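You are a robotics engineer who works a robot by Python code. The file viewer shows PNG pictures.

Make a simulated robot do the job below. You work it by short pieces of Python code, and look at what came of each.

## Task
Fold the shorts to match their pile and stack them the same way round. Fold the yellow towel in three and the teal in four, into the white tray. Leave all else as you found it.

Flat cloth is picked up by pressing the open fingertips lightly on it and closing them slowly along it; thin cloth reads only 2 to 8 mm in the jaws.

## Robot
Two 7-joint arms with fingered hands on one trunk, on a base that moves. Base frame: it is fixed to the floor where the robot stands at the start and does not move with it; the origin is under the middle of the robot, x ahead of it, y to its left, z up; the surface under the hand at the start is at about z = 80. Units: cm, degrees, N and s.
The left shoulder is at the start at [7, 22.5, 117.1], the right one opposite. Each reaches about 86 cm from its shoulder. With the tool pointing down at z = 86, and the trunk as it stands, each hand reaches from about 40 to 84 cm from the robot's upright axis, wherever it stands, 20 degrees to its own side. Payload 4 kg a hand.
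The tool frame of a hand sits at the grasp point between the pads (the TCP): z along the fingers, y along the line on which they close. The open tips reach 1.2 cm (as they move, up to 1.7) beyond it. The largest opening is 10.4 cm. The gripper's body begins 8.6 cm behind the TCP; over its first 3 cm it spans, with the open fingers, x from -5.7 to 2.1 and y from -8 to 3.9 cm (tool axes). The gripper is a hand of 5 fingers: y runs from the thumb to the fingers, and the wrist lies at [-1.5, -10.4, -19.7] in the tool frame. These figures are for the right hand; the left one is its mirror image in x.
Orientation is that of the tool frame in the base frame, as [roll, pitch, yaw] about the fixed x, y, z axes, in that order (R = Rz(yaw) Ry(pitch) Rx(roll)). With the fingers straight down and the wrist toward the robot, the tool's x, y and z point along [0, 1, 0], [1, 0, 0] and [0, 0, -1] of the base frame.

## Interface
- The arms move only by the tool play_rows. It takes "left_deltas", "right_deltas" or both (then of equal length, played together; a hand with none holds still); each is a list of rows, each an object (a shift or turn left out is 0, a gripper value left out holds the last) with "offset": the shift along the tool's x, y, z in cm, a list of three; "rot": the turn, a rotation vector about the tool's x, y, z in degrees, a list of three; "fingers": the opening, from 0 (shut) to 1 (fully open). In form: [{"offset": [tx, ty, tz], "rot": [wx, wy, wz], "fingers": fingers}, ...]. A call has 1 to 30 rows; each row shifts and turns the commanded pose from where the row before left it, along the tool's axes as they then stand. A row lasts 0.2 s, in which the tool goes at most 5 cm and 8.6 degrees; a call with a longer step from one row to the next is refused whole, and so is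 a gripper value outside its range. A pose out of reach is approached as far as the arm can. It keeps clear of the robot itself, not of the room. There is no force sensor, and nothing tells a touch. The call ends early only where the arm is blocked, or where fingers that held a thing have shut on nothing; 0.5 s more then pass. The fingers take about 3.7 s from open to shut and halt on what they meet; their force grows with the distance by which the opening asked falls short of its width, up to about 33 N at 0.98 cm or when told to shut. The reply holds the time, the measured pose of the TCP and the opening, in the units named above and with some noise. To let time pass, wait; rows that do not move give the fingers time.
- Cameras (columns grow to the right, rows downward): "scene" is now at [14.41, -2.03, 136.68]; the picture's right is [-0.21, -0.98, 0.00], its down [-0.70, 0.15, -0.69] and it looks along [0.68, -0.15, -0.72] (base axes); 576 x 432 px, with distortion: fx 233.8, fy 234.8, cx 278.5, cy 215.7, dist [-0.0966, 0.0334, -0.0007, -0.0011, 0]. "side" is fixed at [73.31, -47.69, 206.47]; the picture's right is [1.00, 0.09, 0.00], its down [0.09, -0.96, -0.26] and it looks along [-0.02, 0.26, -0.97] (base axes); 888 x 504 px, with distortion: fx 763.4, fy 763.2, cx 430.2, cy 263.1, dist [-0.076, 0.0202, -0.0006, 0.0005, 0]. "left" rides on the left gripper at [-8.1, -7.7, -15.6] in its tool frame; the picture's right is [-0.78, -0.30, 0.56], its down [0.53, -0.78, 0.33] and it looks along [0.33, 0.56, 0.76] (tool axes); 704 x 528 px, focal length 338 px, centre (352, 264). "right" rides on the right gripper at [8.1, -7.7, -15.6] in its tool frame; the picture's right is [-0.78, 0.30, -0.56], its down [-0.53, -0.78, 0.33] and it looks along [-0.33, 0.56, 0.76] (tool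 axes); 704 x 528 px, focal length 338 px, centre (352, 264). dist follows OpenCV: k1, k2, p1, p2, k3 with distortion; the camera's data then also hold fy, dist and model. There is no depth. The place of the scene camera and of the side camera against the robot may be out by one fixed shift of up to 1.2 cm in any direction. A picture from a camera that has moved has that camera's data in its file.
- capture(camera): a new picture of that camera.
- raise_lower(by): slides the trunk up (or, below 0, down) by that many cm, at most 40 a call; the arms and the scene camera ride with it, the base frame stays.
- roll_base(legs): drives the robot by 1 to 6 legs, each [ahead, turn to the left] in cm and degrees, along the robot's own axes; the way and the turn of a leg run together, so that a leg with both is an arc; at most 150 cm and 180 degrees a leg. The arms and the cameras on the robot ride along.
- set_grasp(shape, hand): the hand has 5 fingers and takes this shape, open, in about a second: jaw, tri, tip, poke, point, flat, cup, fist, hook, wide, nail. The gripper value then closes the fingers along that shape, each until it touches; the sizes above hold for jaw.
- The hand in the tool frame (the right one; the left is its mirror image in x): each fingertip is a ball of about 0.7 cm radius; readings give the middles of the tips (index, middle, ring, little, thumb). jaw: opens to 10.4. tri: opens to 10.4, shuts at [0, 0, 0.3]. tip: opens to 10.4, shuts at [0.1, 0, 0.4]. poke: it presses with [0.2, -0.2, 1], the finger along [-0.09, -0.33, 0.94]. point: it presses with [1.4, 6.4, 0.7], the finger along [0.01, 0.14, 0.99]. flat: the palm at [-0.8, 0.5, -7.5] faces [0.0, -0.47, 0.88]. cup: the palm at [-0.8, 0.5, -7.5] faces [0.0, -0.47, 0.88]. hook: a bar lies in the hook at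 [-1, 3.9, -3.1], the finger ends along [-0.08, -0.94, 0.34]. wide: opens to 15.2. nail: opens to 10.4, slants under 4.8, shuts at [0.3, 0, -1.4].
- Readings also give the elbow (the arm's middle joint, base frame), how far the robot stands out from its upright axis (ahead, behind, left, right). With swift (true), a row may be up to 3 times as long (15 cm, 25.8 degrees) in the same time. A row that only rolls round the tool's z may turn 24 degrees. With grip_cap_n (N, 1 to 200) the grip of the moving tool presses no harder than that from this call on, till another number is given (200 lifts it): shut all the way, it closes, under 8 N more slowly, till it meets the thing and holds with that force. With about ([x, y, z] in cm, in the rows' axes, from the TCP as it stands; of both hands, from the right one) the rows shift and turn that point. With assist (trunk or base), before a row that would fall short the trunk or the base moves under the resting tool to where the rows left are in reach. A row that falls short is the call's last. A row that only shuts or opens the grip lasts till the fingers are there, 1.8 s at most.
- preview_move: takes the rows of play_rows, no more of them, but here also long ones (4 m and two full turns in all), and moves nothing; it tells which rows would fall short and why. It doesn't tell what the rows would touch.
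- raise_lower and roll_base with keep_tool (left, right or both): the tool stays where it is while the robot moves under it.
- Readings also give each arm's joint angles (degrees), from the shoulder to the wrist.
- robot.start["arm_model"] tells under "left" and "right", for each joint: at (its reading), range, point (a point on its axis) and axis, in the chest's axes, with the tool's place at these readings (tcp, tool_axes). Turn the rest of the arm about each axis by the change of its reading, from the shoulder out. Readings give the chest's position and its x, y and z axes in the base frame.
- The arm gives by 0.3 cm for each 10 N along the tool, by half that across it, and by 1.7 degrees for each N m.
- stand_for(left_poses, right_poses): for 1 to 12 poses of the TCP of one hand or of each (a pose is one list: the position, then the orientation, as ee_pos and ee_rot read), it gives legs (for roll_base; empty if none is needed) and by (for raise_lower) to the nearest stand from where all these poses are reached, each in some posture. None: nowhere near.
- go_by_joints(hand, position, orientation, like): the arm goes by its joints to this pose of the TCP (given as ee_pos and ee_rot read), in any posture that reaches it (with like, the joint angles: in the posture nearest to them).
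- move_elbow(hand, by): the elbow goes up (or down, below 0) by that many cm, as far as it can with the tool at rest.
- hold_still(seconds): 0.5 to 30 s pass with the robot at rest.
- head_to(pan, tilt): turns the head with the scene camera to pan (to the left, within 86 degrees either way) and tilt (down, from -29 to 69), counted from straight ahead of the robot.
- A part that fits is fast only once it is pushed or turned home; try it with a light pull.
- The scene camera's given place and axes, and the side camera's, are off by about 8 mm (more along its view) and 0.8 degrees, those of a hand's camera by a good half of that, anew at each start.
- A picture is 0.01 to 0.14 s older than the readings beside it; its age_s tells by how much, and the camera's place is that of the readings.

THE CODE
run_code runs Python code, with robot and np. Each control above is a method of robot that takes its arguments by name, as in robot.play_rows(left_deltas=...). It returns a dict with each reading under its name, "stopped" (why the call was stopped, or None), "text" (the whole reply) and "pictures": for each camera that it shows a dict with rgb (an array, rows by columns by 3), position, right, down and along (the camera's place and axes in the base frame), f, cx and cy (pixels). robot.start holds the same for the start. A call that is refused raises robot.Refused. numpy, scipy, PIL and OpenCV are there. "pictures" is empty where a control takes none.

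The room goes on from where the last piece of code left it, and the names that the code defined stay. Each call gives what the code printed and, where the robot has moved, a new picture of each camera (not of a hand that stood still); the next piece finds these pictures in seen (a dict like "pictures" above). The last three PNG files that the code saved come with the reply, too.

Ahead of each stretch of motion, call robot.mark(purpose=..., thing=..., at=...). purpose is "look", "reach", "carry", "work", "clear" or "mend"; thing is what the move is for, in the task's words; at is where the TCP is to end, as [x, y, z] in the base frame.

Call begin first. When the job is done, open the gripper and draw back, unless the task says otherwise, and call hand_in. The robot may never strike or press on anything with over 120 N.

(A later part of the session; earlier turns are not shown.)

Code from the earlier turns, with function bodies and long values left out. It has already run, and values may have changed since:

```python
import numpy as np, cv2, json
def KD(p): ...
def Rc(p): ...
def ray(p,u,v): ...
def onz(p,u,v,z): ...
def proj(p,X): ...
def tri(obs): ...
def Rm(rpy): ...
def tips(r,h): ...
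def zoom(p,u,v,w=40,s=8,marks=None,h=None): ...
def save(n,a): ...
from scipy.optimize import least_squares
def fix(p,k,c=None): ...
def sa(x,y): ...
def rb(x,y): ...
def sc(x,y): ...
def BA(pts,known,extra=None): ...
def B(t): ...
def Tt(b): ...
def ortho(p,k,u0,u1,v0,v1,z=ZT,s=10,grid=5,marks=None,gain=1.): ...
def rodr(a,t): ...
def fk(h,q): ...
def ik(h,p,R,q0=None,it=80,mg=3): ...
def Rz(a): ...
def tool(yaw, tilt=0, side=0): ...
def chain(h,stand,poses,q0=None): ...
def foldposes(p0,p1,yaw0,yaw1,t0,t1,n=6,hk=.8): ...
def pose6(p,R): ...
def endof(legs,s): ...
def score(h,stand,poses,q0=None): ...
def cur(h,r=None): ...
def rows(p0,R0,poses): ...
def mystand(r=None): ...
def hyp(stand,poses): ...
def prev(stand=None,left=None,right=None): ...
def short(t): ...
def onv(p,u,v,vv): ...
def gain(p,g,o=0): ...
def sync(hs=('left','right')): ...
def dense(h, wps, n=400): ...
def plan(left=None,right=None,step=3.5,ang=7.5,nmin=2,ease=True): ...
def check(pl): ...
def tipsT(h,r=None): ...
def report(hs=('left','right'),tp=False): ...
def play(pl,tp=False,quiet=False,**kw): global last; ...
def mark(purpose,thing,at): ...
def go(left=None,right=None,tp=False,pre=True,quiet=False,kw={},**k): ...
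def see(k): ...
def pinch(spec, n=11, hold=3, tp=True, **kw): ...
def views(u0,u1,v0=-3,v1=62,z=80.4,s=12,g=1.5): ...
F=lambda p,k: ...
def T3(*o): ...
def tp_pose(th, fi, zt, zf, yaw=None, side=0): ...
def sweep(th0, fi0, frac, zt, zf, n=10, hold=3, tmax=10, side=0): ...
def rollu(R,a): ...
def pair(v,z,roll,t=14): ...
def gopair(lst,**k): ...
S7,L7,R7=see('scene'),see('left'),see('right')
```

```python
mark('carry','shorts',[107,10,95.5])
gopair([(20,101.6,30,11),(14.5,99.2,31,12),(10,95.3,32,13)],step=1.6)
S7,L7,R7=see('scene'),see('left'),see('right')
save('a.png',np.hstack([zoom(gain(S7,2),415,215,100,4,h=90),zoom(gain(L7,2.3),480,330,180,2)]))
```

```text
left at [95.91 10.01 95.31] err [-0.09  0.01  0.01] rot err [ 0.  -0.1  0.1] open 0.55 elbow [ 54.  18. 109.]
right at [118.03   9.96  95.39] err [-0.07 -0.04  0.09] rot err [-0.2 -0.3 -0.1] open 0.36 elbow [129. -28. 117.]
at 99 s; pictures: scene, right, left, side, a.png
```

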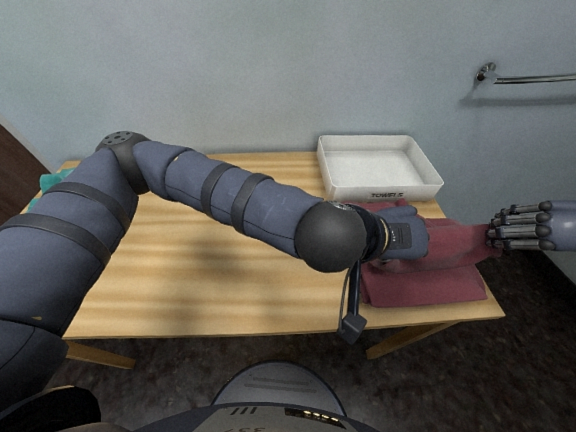

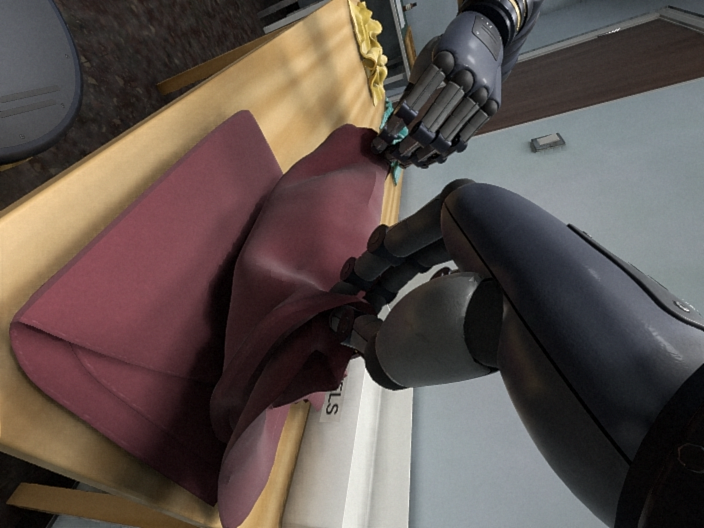

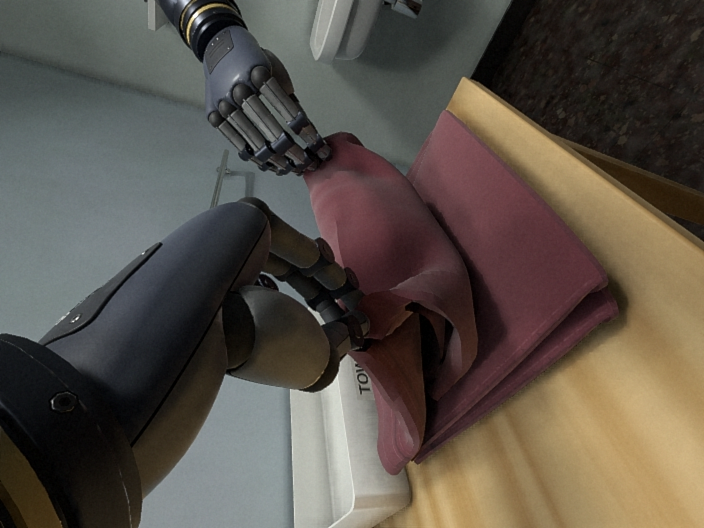

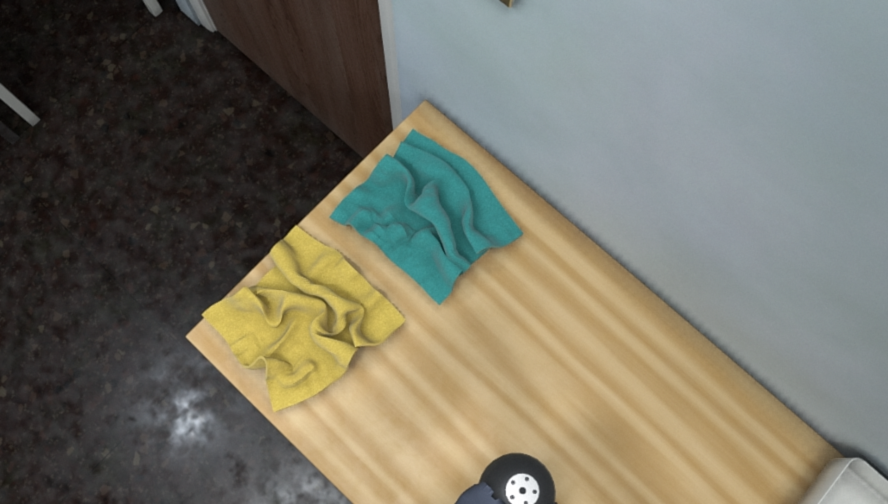

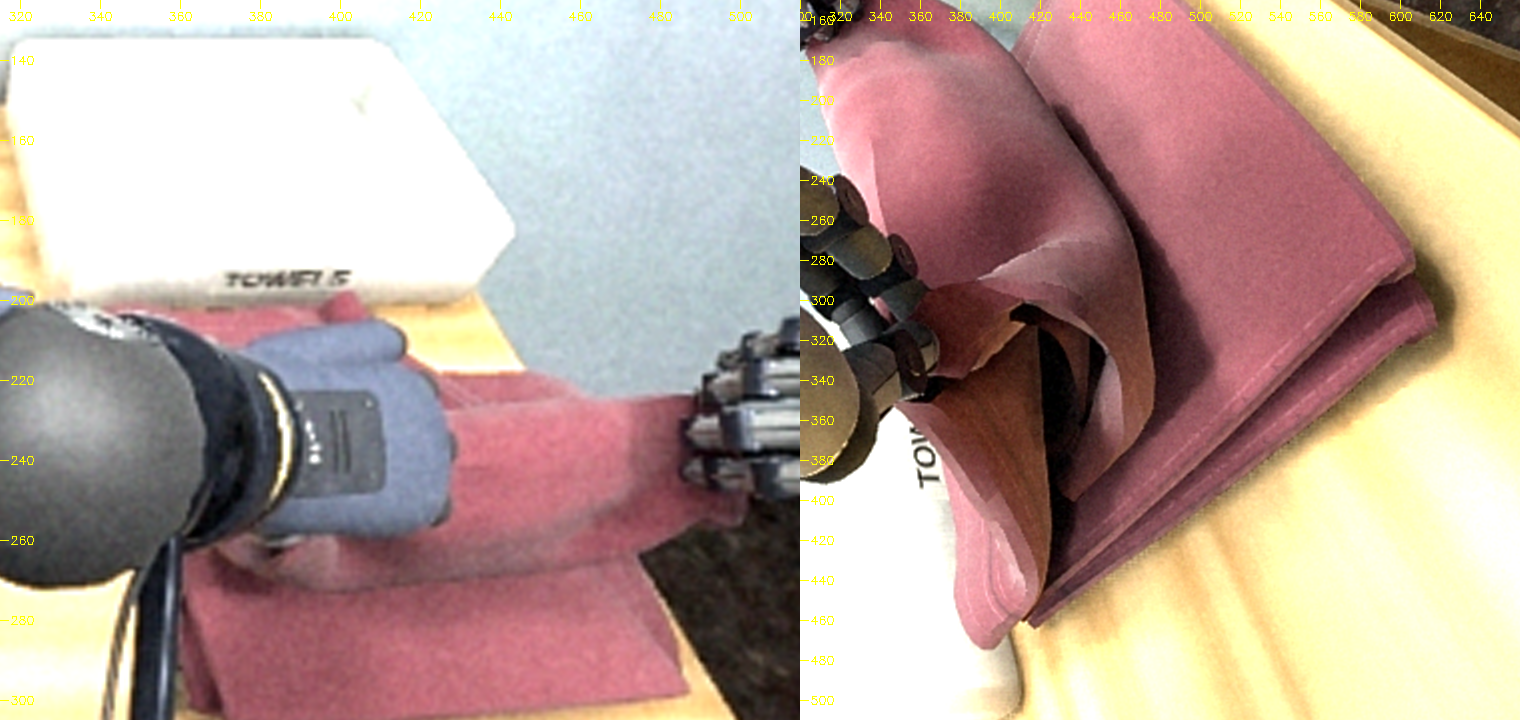

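```python
mark('carry','shorts',[107,4,85])
gopair([(6.8,91,32,14),(4.8,87.5,32,15),(3.9,85,32,16)],step=1.4)
S7,L7,R7=see('scene'),see('left'),see('right')
save('a.png',np.hstack([zoom(gain(S7,2),420,255,100,4,h=90),zoom(gain(L7,2.3),440,330,180,2)]))
```

```text
left at [95.98  3.87 85.06] err [-0.02 -0.03  0.06] rot err [-0.2 -0.1  0.1] open 0.55 elbow [ 56.  15. 100.]
right at [118.01   3.89  85.09] err [-0.09 -0.01  0.09] rot err [ 0.1 -0.1  0.2] open 0.36 elbow [129. -29. 116.]
at 104 s; pictures: scene, right, left, side, a.png
```

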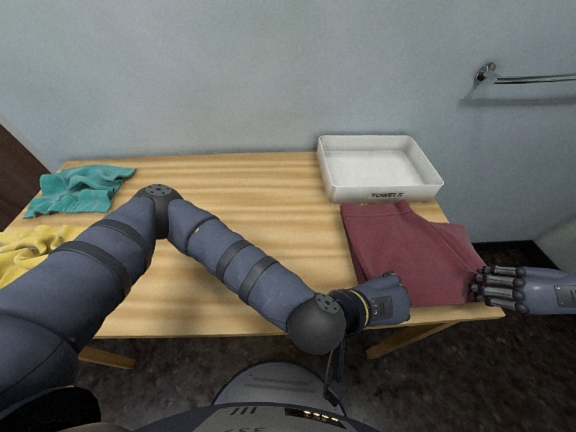

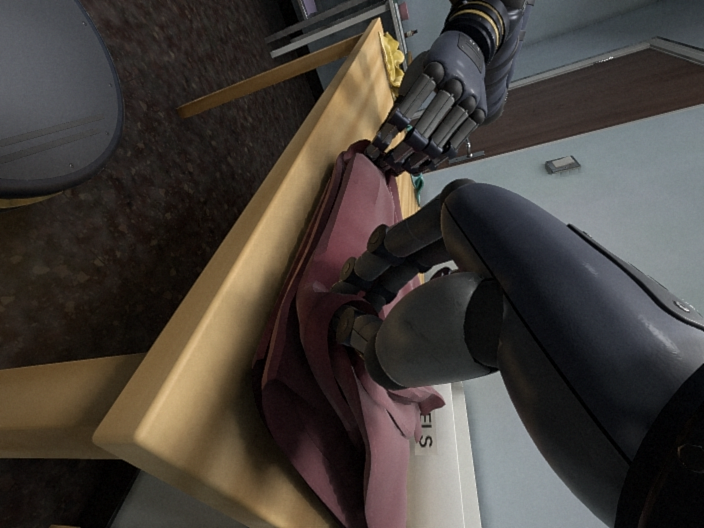

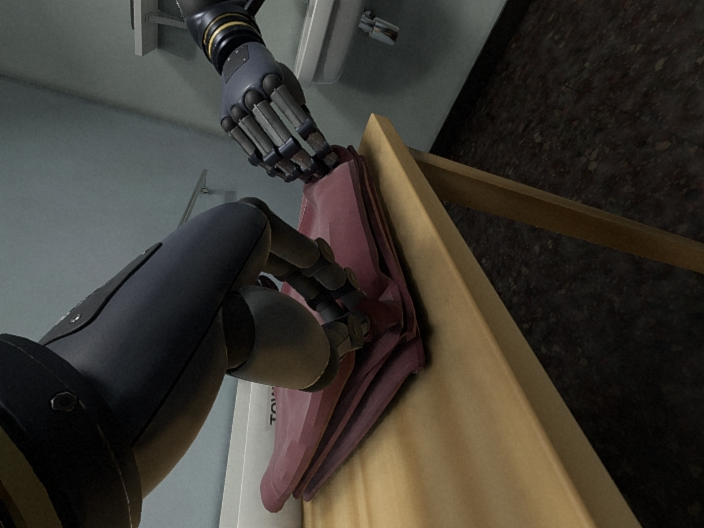

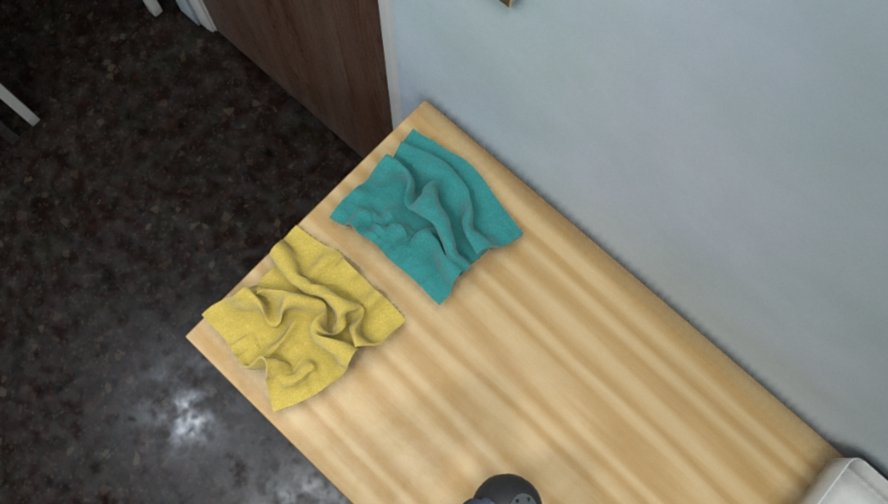

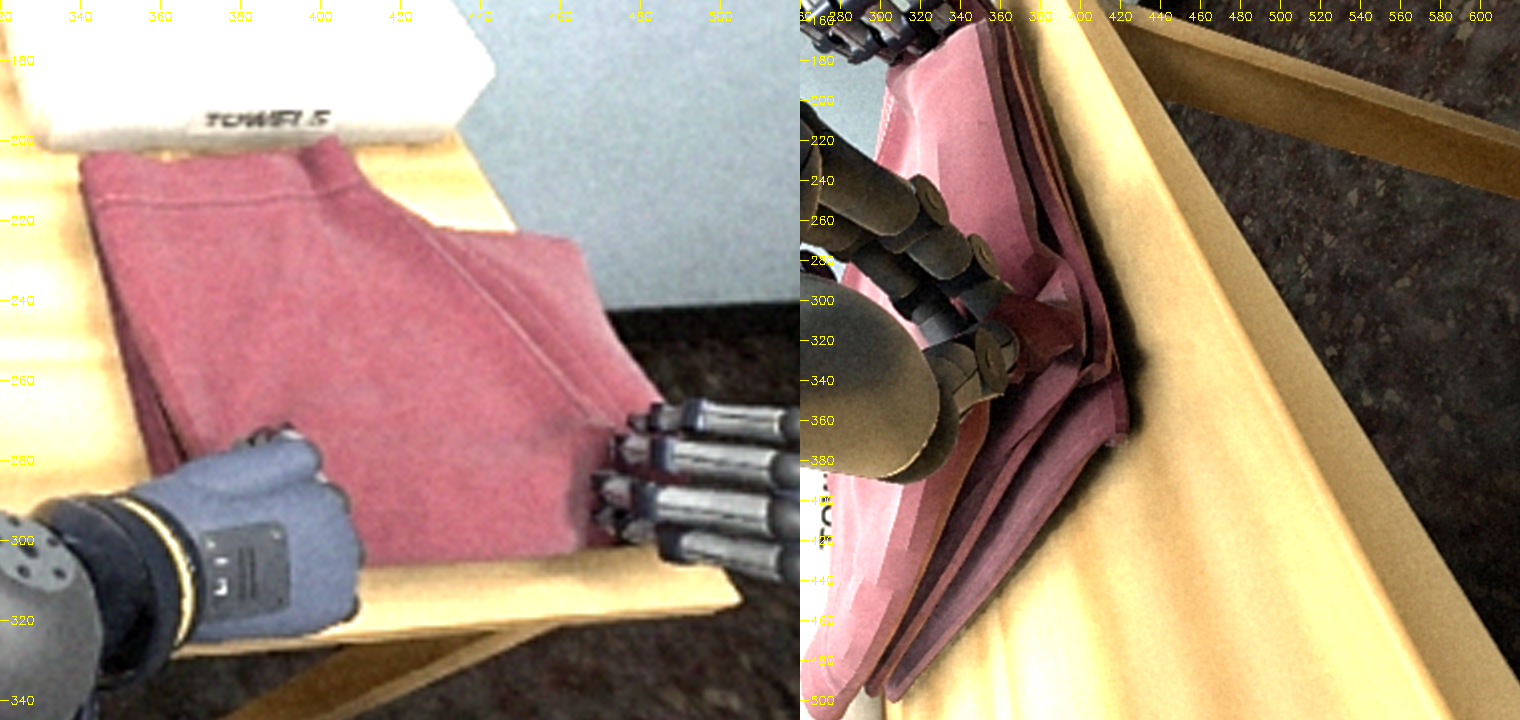

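```python
mark('clear','shorts',[107,4,92])
go(left=[([95.0,3.7,85.4],rollu(tool(0,15,0),30),.26),([93,3,88.5],rollu(tool(2,12,0),24),.36),([84,6,94],rollu(tool(15,6,0),10),.45)],
   right=[([119.2,3.7,85.4],rollu(tool(180,15,0),30),.26),([121.5,3,88.5],rollu(tool(178,12,0),24),.36),([121,3,95],rollu(tool(165,6,0),12),.45)],step=2.2)
S8=see('scene')
save('a.png',np.hstack([zoom(gain(S8,1.8),420,250,100,4,h=90),ortho(S8,'scene',88,128,-3,37,83.5,18,gain=1.7)]))
```

```text
left at [83.99  5.94 93.97] err [-0.01 -0.06 -0.03] rot err [-0.1 -0.2  0.3] open 4.56 elbow [ 45.  16. 105.]
right at [120.92   2.89  95.07] err [-0.08 -0.11  0.07] rot err [-0.2 -0.1  0.1] open 4.54 elbow [127. -32. 120.]
at 109 s; pictures: scene, right, left, side, a.png
```

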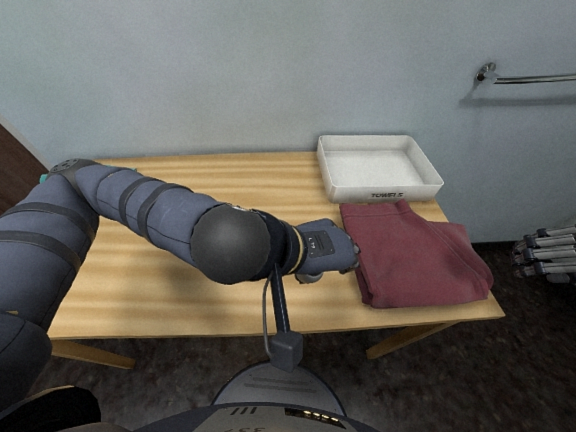

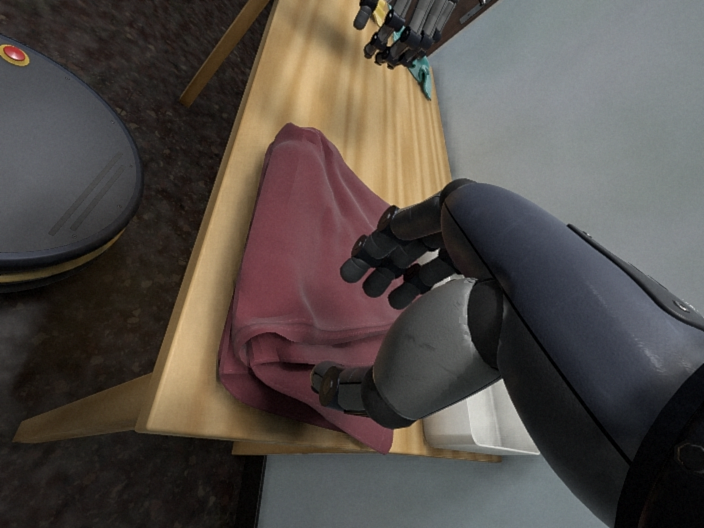

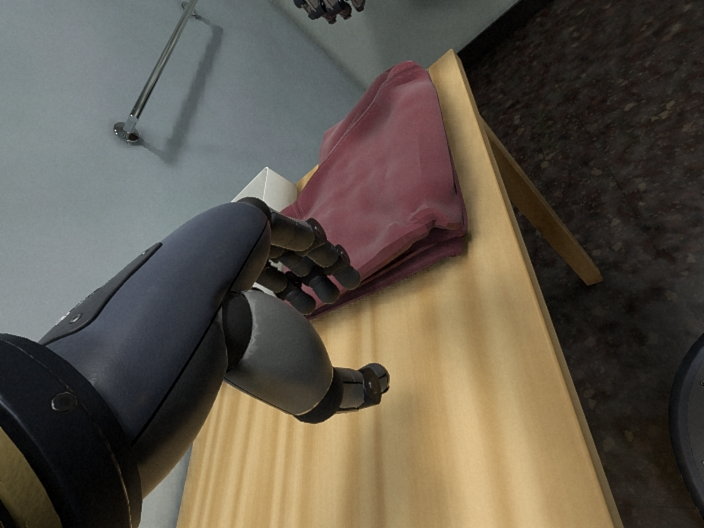

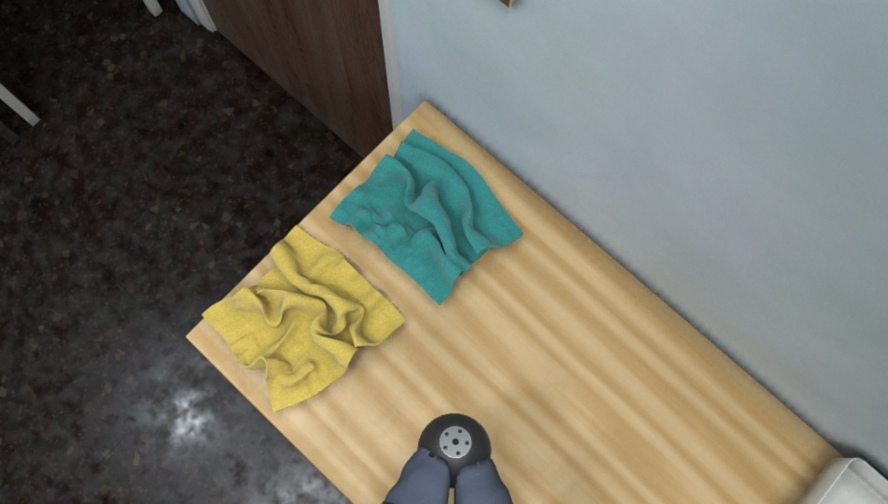

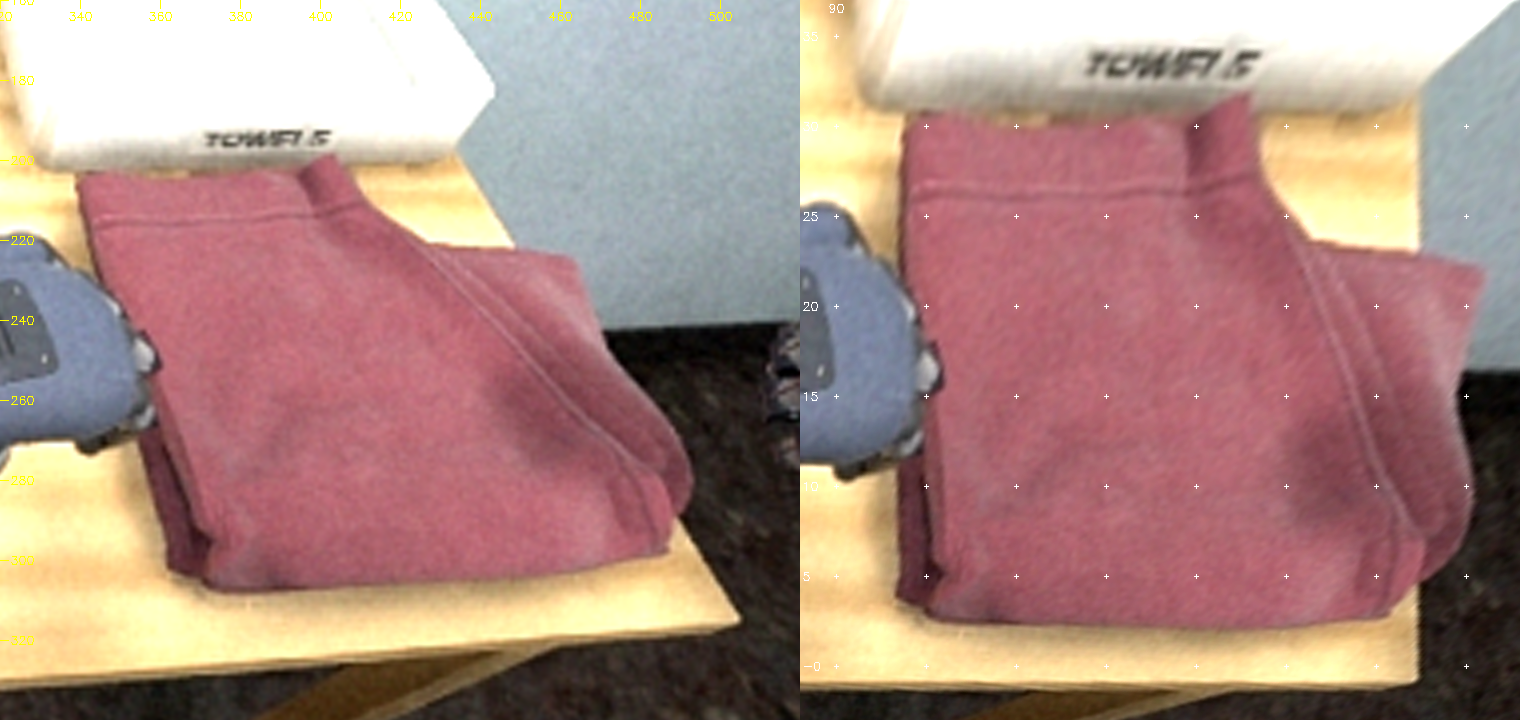

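```python
L8,R8=see('left'),see('right')
save('a.png',np.hstack([zoom(gain(R8,2),310,340,110,4),zoom(gain(L8,2),385,160,110,4)]))
def slice_v(p,k,u,v0,v1,z0,z1,s=30):
    q=fix(p,k);vv,zz=np.meshgrid(np.arange(v0,v1,1/s),np.arange(z1,z0,-1/s))
    px=np.nan_to_num(proj(q,B(np.stack([np.full_like(vv,u),vv,zz],-1))),nan=-10).astype(np.float32)
    o=cv2.remap(p['rgb'],px[...,0],px[...,1],cv2.INTER_CUBIC)
    for z in np.arange(np.ceil(z0),z1,2): cv2.putText(o,'%g'%z,(2,int((z1-z)*s)),0,.4,(255,255,0),1);cv2.line(o,(0,int((z1-z)*s)),(o.shape[1],int((z1-z)*s)),(255,255,0),1)
    return o
print(T3((S8,'scene',483,283),(R8,'right',252,324),(L8,'left',408,63)))
print('hem tip',T3((S8,'scene',464,224),(R8,'right',389,453)))
print('left corner',T3((S8,'scene',372,298),(R8,'right',289,124),(L8,'left',440,225)))
```

```text
(array([118.84,   3.9 ,  85.97]), [1.16, 1.01, 0.2])
hem tip (array([126.12,  21.94,  83.58]), [0.12, 0.12])
left corner (array([94.91,  3.86, 84.94]), [0.22, 0.52, 0.3])
at 109 s; pictures: a.png
```

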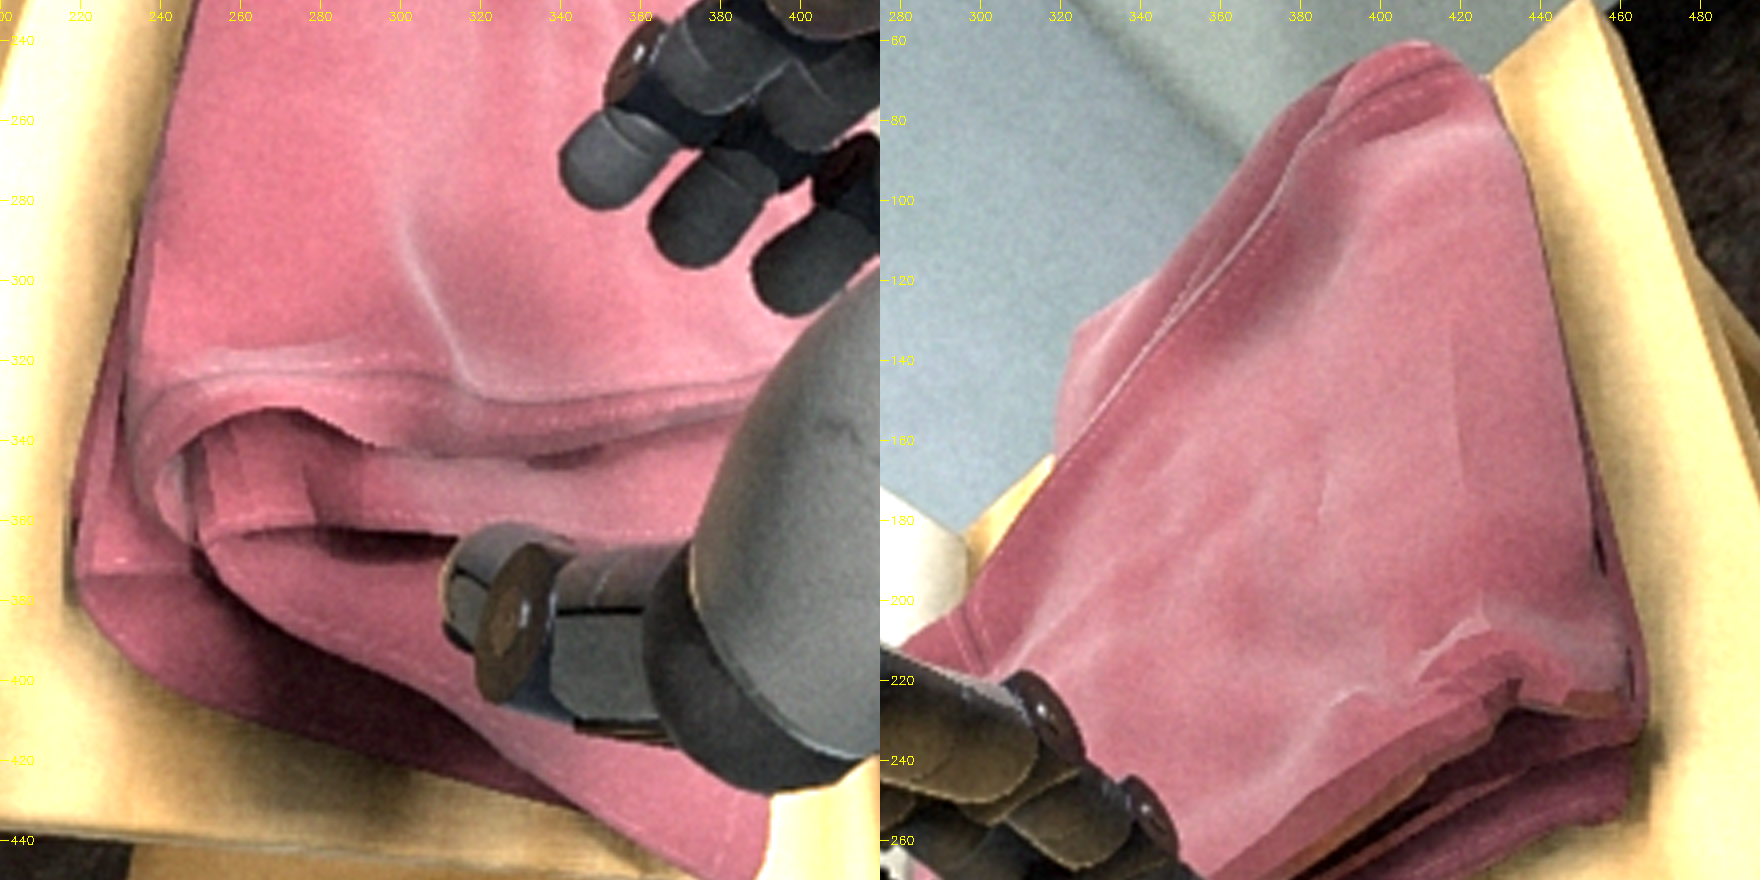

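```python
mark('work','shorts',[119,8,83.9])
go(right=[([120,7,90],tool(120,0,0),.42),([119,8,86.5],tool(105,0,0),.42),([119,8,83.8],tool(105,0,0),.42)],
   left=[([76,16,94],tool(40,0,0),.45),([72,20,94],tool(52,0,0),.45),([70,22,94],tool(56,0,0),.45)],step=2.2,tp=True)
```

```text
left at [69.9  21.9  93.97] err [-0.1  -0.1  -0.03] rot err [ 0.1 -0.3  0.1] open 4.56 elbow [ 33.  11. 107.]
   tips [[72.04, 24.08, 93.56], [70.7, 24.96, 93.52], [69.25, 25.91, 93.83], [68.17, 26.96, 95.16], [68.2, 19.3, 93.65]] 
   tool [[-0.56, 3.0, 0.42], [1.04, 2.98, 0.46], [2.78, 2.96, 0.14], [4.25, 3.23, -1.19], [-0.04, -3.11, 0.31]]
right at [118.88   8.04  84.05] err [-0.12  0.04  0.25] rot err [ 0.1 -0.2 -0.2] open 4.37 elbow [126. -20. 128.]
   tips [[117.52, 10.69, 83.63], [119.18, 11.13, 83.64], [120.79, 11.57, 84.11], [122.21, 12.24, 85.27], [119.63, 5.22, 83.68]] 
   tool [[0.64, 2.91, 0.42], [-1.08, 2.91, 0.42], [-2.75, 2.93, -0.05], [-4.3, 3.22, -1.2], [-0.01, -2.92, 0.36]]
at 112 s; pictures: scene, right, left, side
```

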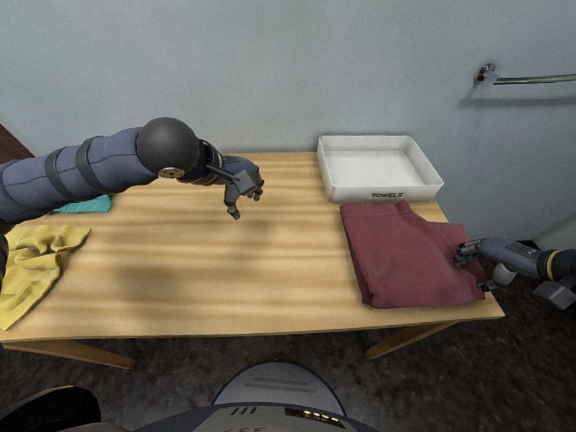

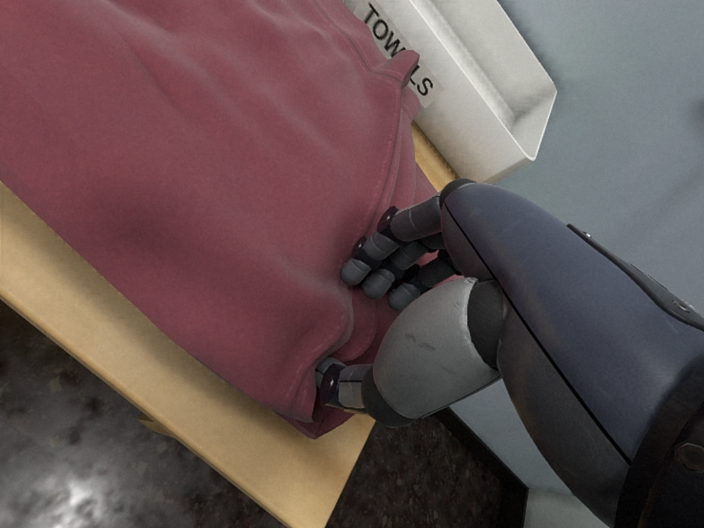

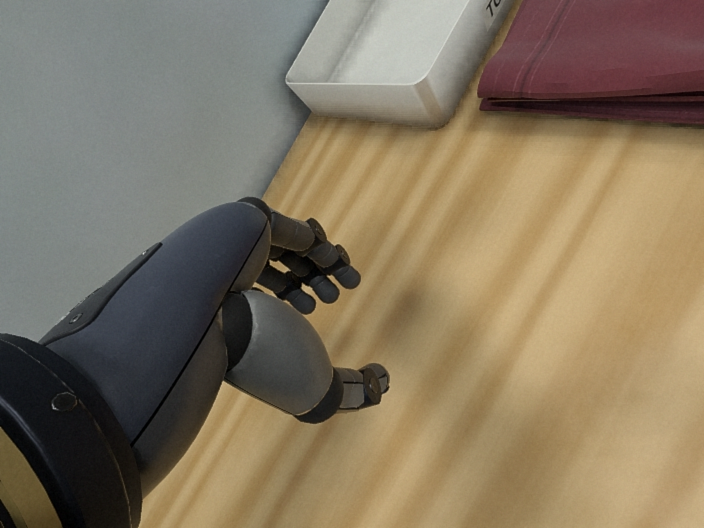

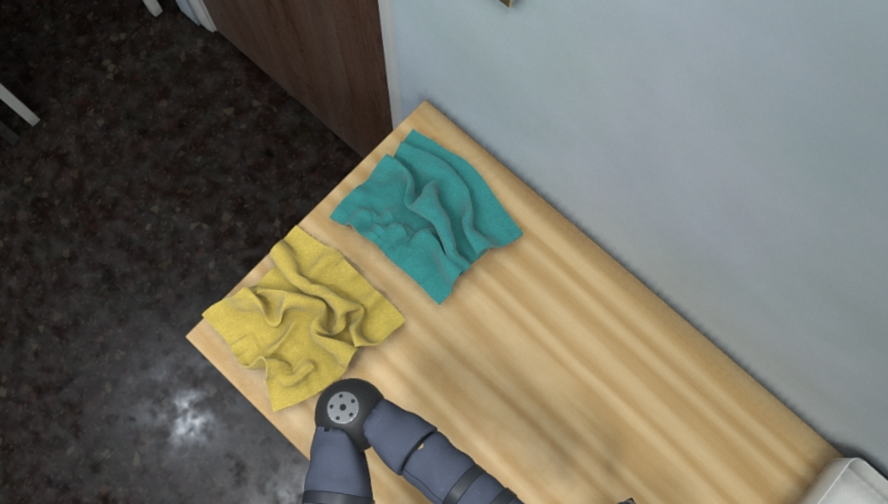

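```python
mark('clear','shorts',[100,20,94])
go(right=[([119,8,89],tool(105,0,0)),([112,12,94],tool(100,0,0)),([95,21,94],tool(95,0,0))],step=3.2)
S9=see('scene');D9=see('side')
save('a.png',np.hstack([zoom(gain(S9,1.8),420,250,100,4,h=90),ortho(D9,'side',-4,32,-2,34,80.6,20,gain=1.1)]))
for st_ in[(50,-25,118,112),(50,-25,128,112),(54,-25,124,112)]:
    print(st_,'Y',short(prev(st_,left=[([5,10,90],tool(65,0,0)),([2.5,7,81.3],tool(62,0,0))],right=[([22,10,92],tool(120,0,0)),([18.5,4.5,81.3],tool(125,0,0))])))
    print('   T',short(prev(st_,left=[([10,28,90],tool(70,0,0)),([5.5,34.5,81.3],tool(68,0,0))],right=[([28,30,92],tool(115,0,0)),([25.3,35.8,81.3],tool(115,0,0))])))
```

```text
right at [94.9  20.89 94.01] err [-0.1  -0.11  0.01] rot err [ 0.  -0.2 -0.1] open 4.44 elbow [120.  -4. 129.]
(50, -25, 118, 112) Y right hand would fall short: row 1, 2 (row 1: joint 1, 2 at its end (1 is at the shoulder); short by 15.2 cm and 6.0 degrees; another posture of the a
   T right hand would fall short: row 1, 2 (row 1: joint 1, 2 at its end (1 is at the shoulder); short by 5.4 cm and 6.0 degrees; another posture of the ar
(50, -25, 128, 112) Y right hand would fall short: row 1, 2 (row 1: joint 1, 2 at its end (1 is at the shoulder); short by 8.5 cm and 11.0 degrees; another posture of the a
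   T left hand would fall short: row 2 (row 2: the arm is stretched; short by 2.2 cm and 0.0 degrees; no clear posture reaches the last pose from here; it  | right hand would fall short: row 2 (row 2: joint 1, 2 at its end (1 is at the shoulder); short by 7.9 cm and 0.0 degrees; another posture of the arm r
(54, -25, 124, 112) Y right hand would fall short: row 1, 2 (row 1: joint 1, 2 at its end (1 is at the shoulder); short by 14.1 cm and 11.0 degrees; another posture of the 
   T left hand would fall short: row 2 (row 2: the arm is stretched; short by 2.4 cm and 0.0 degrees; no clear posture reaches the last pose from here; it  | right hand would fall short: row 1, 2 (row 1: joint 1, 2 at its end (1 is at the shoulder); short by 4.5 cm and 7.0 degrees; another posture of the ar
at 118 s; pictures: scene, right, side, a.png
```

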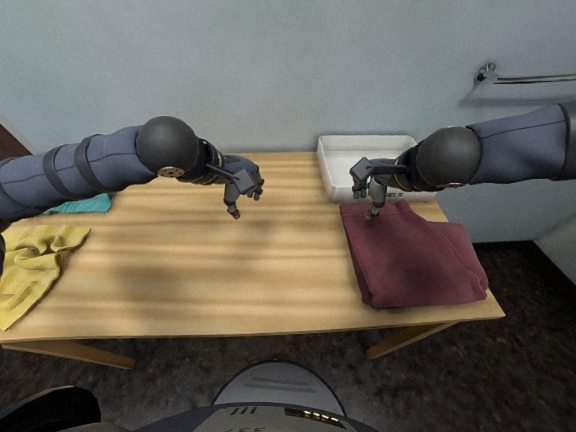

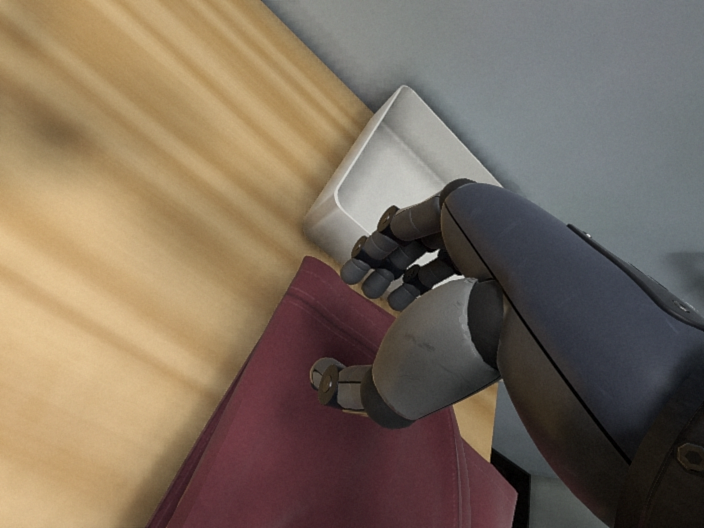

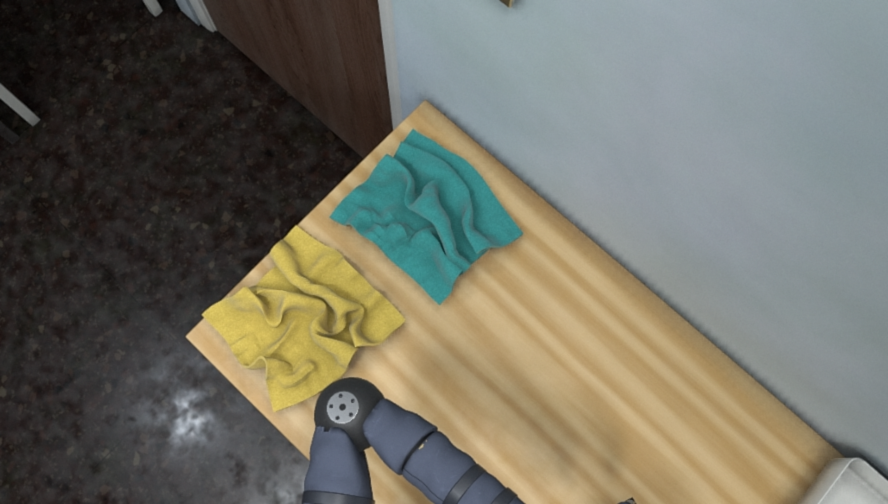

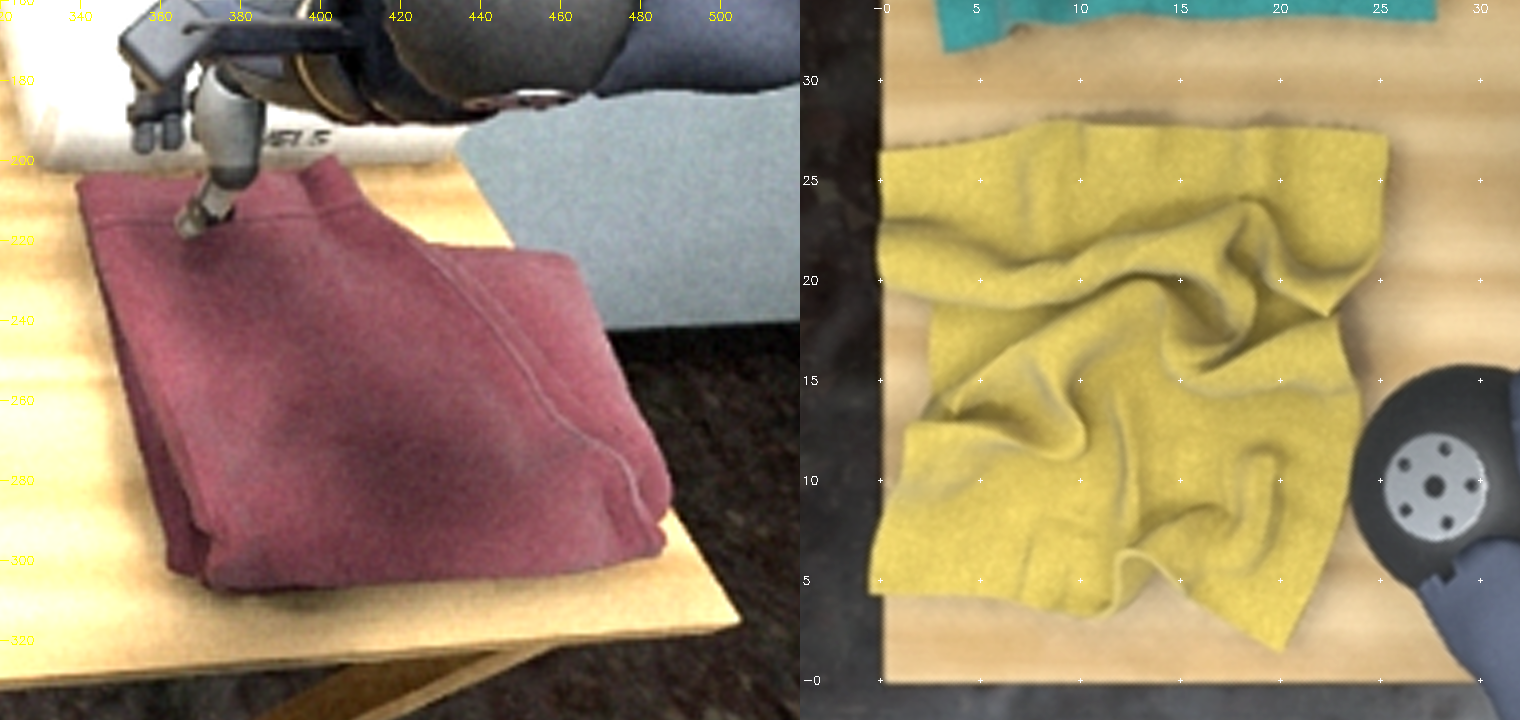

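```python
mark('reach','yellow towel',[95,21,94])
last=robot.move_elbow(hand='right',by=-22);print(last['stopped'],last['right_joint angles']);report();sync()
for st_ in[(48,-25,116,112),(48,-25,124,112),(44,-26,116,112),(44,-28,110,112)]:
    print(st_,'Y',short(prev(st_,left=[([5,10,90],tool(65,0,0)),([2.5,7,81.3],tool(62,0,0))],right=[([22,10,92],tool(120,0,0)),([18.5,4.5,81.3],tool(125,0,0))])))
    print('   T',short(prev(st_,left=[([10,28,90],tool(70,0,0)),([5.5,34.5,81.3],tool(68,0,0))],right=[([28,30,92],tool(115,0,0)),([25.3,35.8,81.3],tool(115,0,0))])))
```

```text
None [-66.1, 129.1, 66.7, 128.2, 62.8, -63.1, 73.8]
left at [69.99 21.96 94.02] err [-0.01 -0.04  0.02] rot err [ 0.  -0.1  0.1] open 4.56 elbow [ 33.  11. 107.]
right at [94.98 20.95 94.02] err [-0.02 -0.05  0.02] rot err [ 0.  -0.2 -0.1] open 4.44 elbow [124.  -4. 120.]
(48, -25, 116, 112) Y right hand would fall short: row 1, 2 (row 1: joint 1, 2 at its end (1 is at the shoulder); short by 15.0 cm and 5.0 degrees; another posture of the a
   T right hand would fall short: row 1, 2 (row 1: joint 1, 2 at its end (1 is at the shoulder); short by 5.1 cm and 5.0 degrees; another posture of the ar
(48, -25, 124, 112) Y right hand would fall short: row 1, 2 (row 1: joint 1, 2 at its end (1 is at the shoulder); short by 9.7 cm and 9.0 degrees; another posture of the ar
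   T right hand would fall short: row 2 (row 2: joint 1, 2 at its end (1 is at the shoulder); short by 10.3 cm and 0.0 degrees; another posture of the arm 
(44, -26, 116, 112) Y right hand would fall short: row 1, 2 (row 1: joint 1, 2 at its end (1 is at the shoulder); short by 11.1 cm and 4.0 degrees; another posture of the a
   T right hand would fall short: row 1, 2 (row 1: joint 1, 2 at its end (1 is at the shoulder); short by 1.5 cm and 2.0 degrees; another posture of the ar
(44, -28, 110, 112) Y right hand would fall short: row 1, 2 (row 1: joint 1, 2 at its end (1 is at the shoulder); short by 14.1 cm and 2.0 degrees; another posture of the a
   T right hand would fall short: row 1, 2 (row 1: joint 1, 2 at its end (1 is at the shoulder); short by 6.5 cm and 3.0 degrees; another posture of the ar
at 119 s; pictures: scene, side
```

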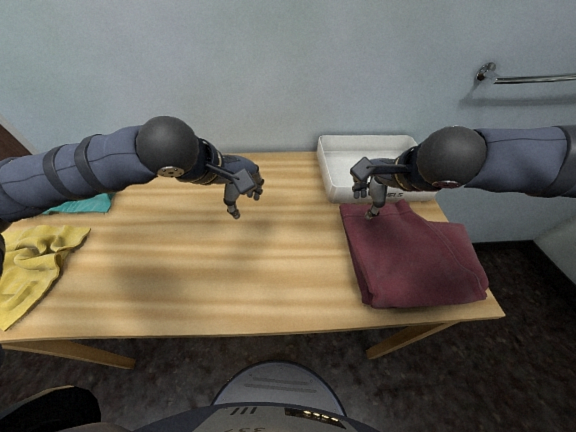

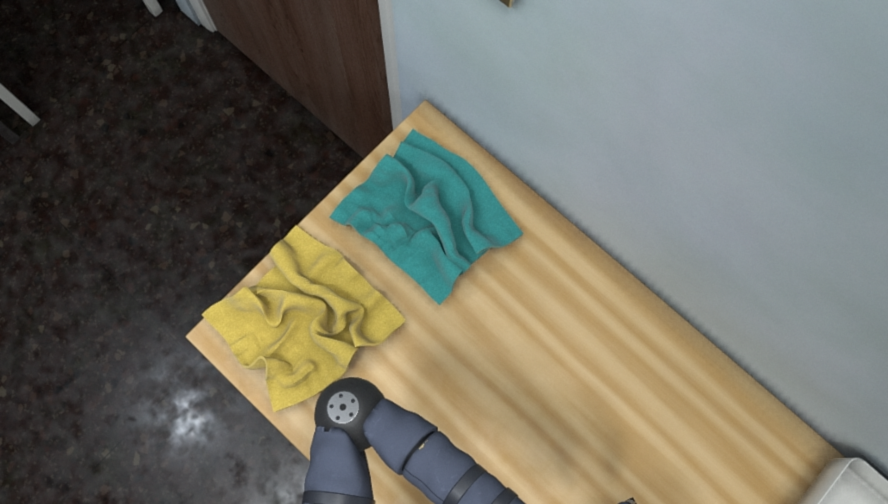

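```python
s0=mystand()[:3]
def solve_legs(s0,goal,hmid,a3):
    f=lambda x:endof([[x[0],hmid-s0[2]],[x[1],0],[a3,goal[2]-hmid]],s0)[:2]-np.array(goal[:2])
    x=least_squares(f,[0,10]).x;return [[float(x[0]),float(hmid-s0[2])],[float(x[1]),0.],[float(a3),float(goal[2]-hmid)]]
legs=solve_legs(s0,(45,-26.5,117),178,4);print(np.round(legs,1),endof(legs,s0))
mark('reach','yellow towel',[20,10,94])
last=robot.roll_base(legs=legs);print(last['stopped'],np.round(mystand(),1));sync();report()
```

```text
[[ -6.7  95.2]
 [ 29.9   0. ]
 [  4.  -61. ]] [ 45.  -26.5 117. ]
None [ 44.5 -26.6 115.8 111.8]
left at [15.47 10.51 94.  ] err [0. 0. 0.] rot err [0. 0. 0.] open 4.56 elbow [-10. -19. 107.]
right at [36.97 23.25 93.97] err [0. 0. 0.] rot err [0. 0. 0.] open 4.44 elbow [ 75.  19. 120.]
at 128 s; pictures: scene, right, left, side
```

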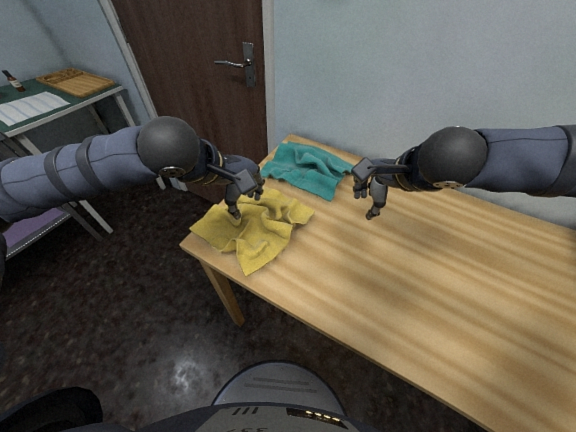

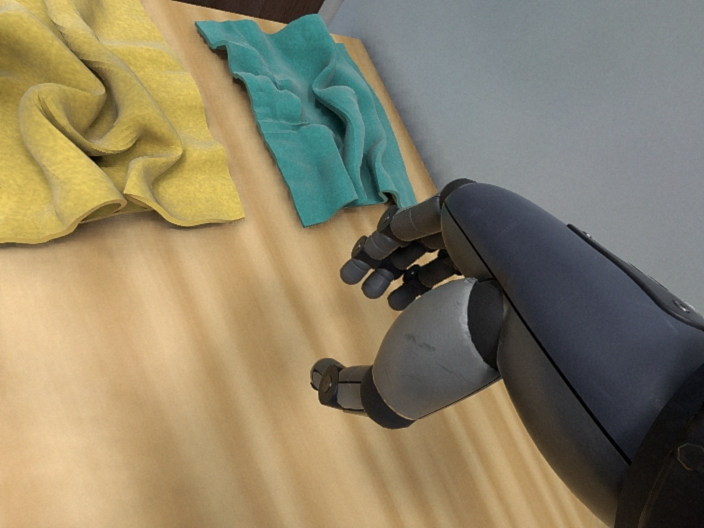

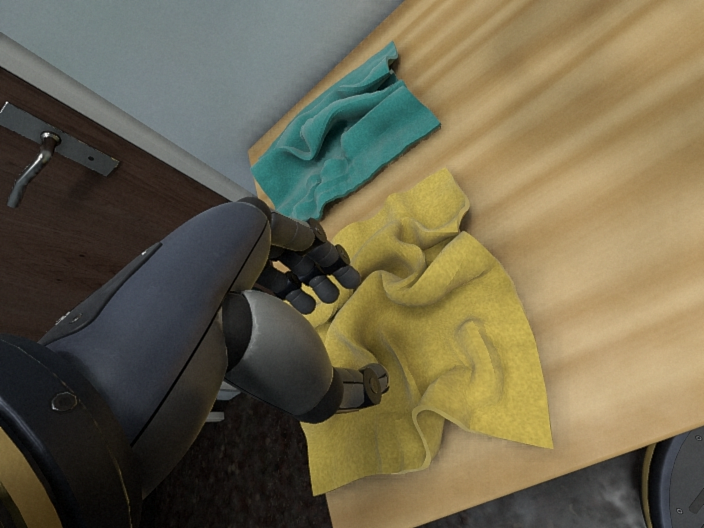

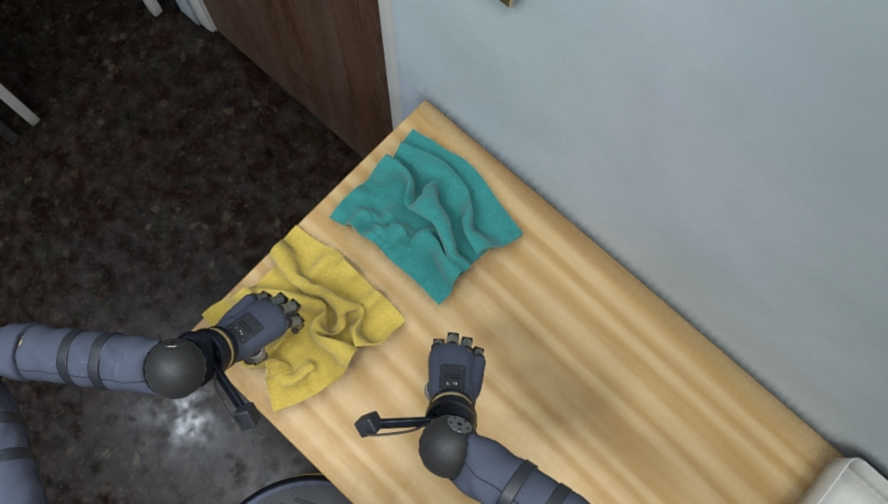

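```python
D10=seen['side']
print('y2',T3((seen['left'],'left',445,168),(seen['right'],'right',245,217),(D10,'side',404.3,320)))
m=mystand();Rs=Rz(m[2]);tgt=np.array([25,24,94.]);Rt=tool(104,0,0)
q1,e=ik('right',Rs.T@(tgt-[m[0],m[1],m[3]]),Rs.T@Rt,[50,45,-35,110,40,-95,45]);print(q1.round(0),e)
q0=np.array(last['right_joint angles'])
for s in np.linspace(0,1,7):
    x,Rx,ps,_=fk('right',q0+(q1-q0)*s);print((Rs@x+[m[0],m[1],m[3]]).round(0),(Rs@ps[3]+[m[0],m[1],m[3]]).round(0),(Rs@Rx)[:,2].round(1))
mark('reach','yellow towel',[2.9,24.6,86])
go(left=[([8,20,91],tool(82,0,0),.35),([2.9,24.6,86.5],tool(78,0,0),.27)])
```

```text
y2 (array([25.27, 27.18, 80.77]), [0.12, 0.16, 0.12])
[  67.   18.  -61.  107.   34. -112.   75.] 0.006256003611588053
[37. 23. 94.] [ 75.  19. 120.] [ 0.  0. -1.]
[54. 34. 98.] [ 85.  12. 120.] [ 0.1  0.1 -1. ]
[67. 36. 95.] [ 90.   6. 113.] [ 0.   0.1 -1. ]
[67. 34. 88.] [ 89.   5. 103.] [-0.1 -0.1 -1. ]
[55. 33. 83.] [82.  9. 95.] [-0.2 -0.2 -1. ]
[38. 30. 86.] [70. 16. 94.] [-0.2 -0.2 -1. ]
[25. 24. 94.] [ 56.  20. 101.] [-0.  0. -1.]
left at [ 2.91 24.56 86.42] err [ 0.01 -0.04 -0.08] rot err [ 0.  -0.3 -0.1] open 2.64 elbow [ -8. -16. 104.]
at 130 s; pictures: scene, left, side
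```

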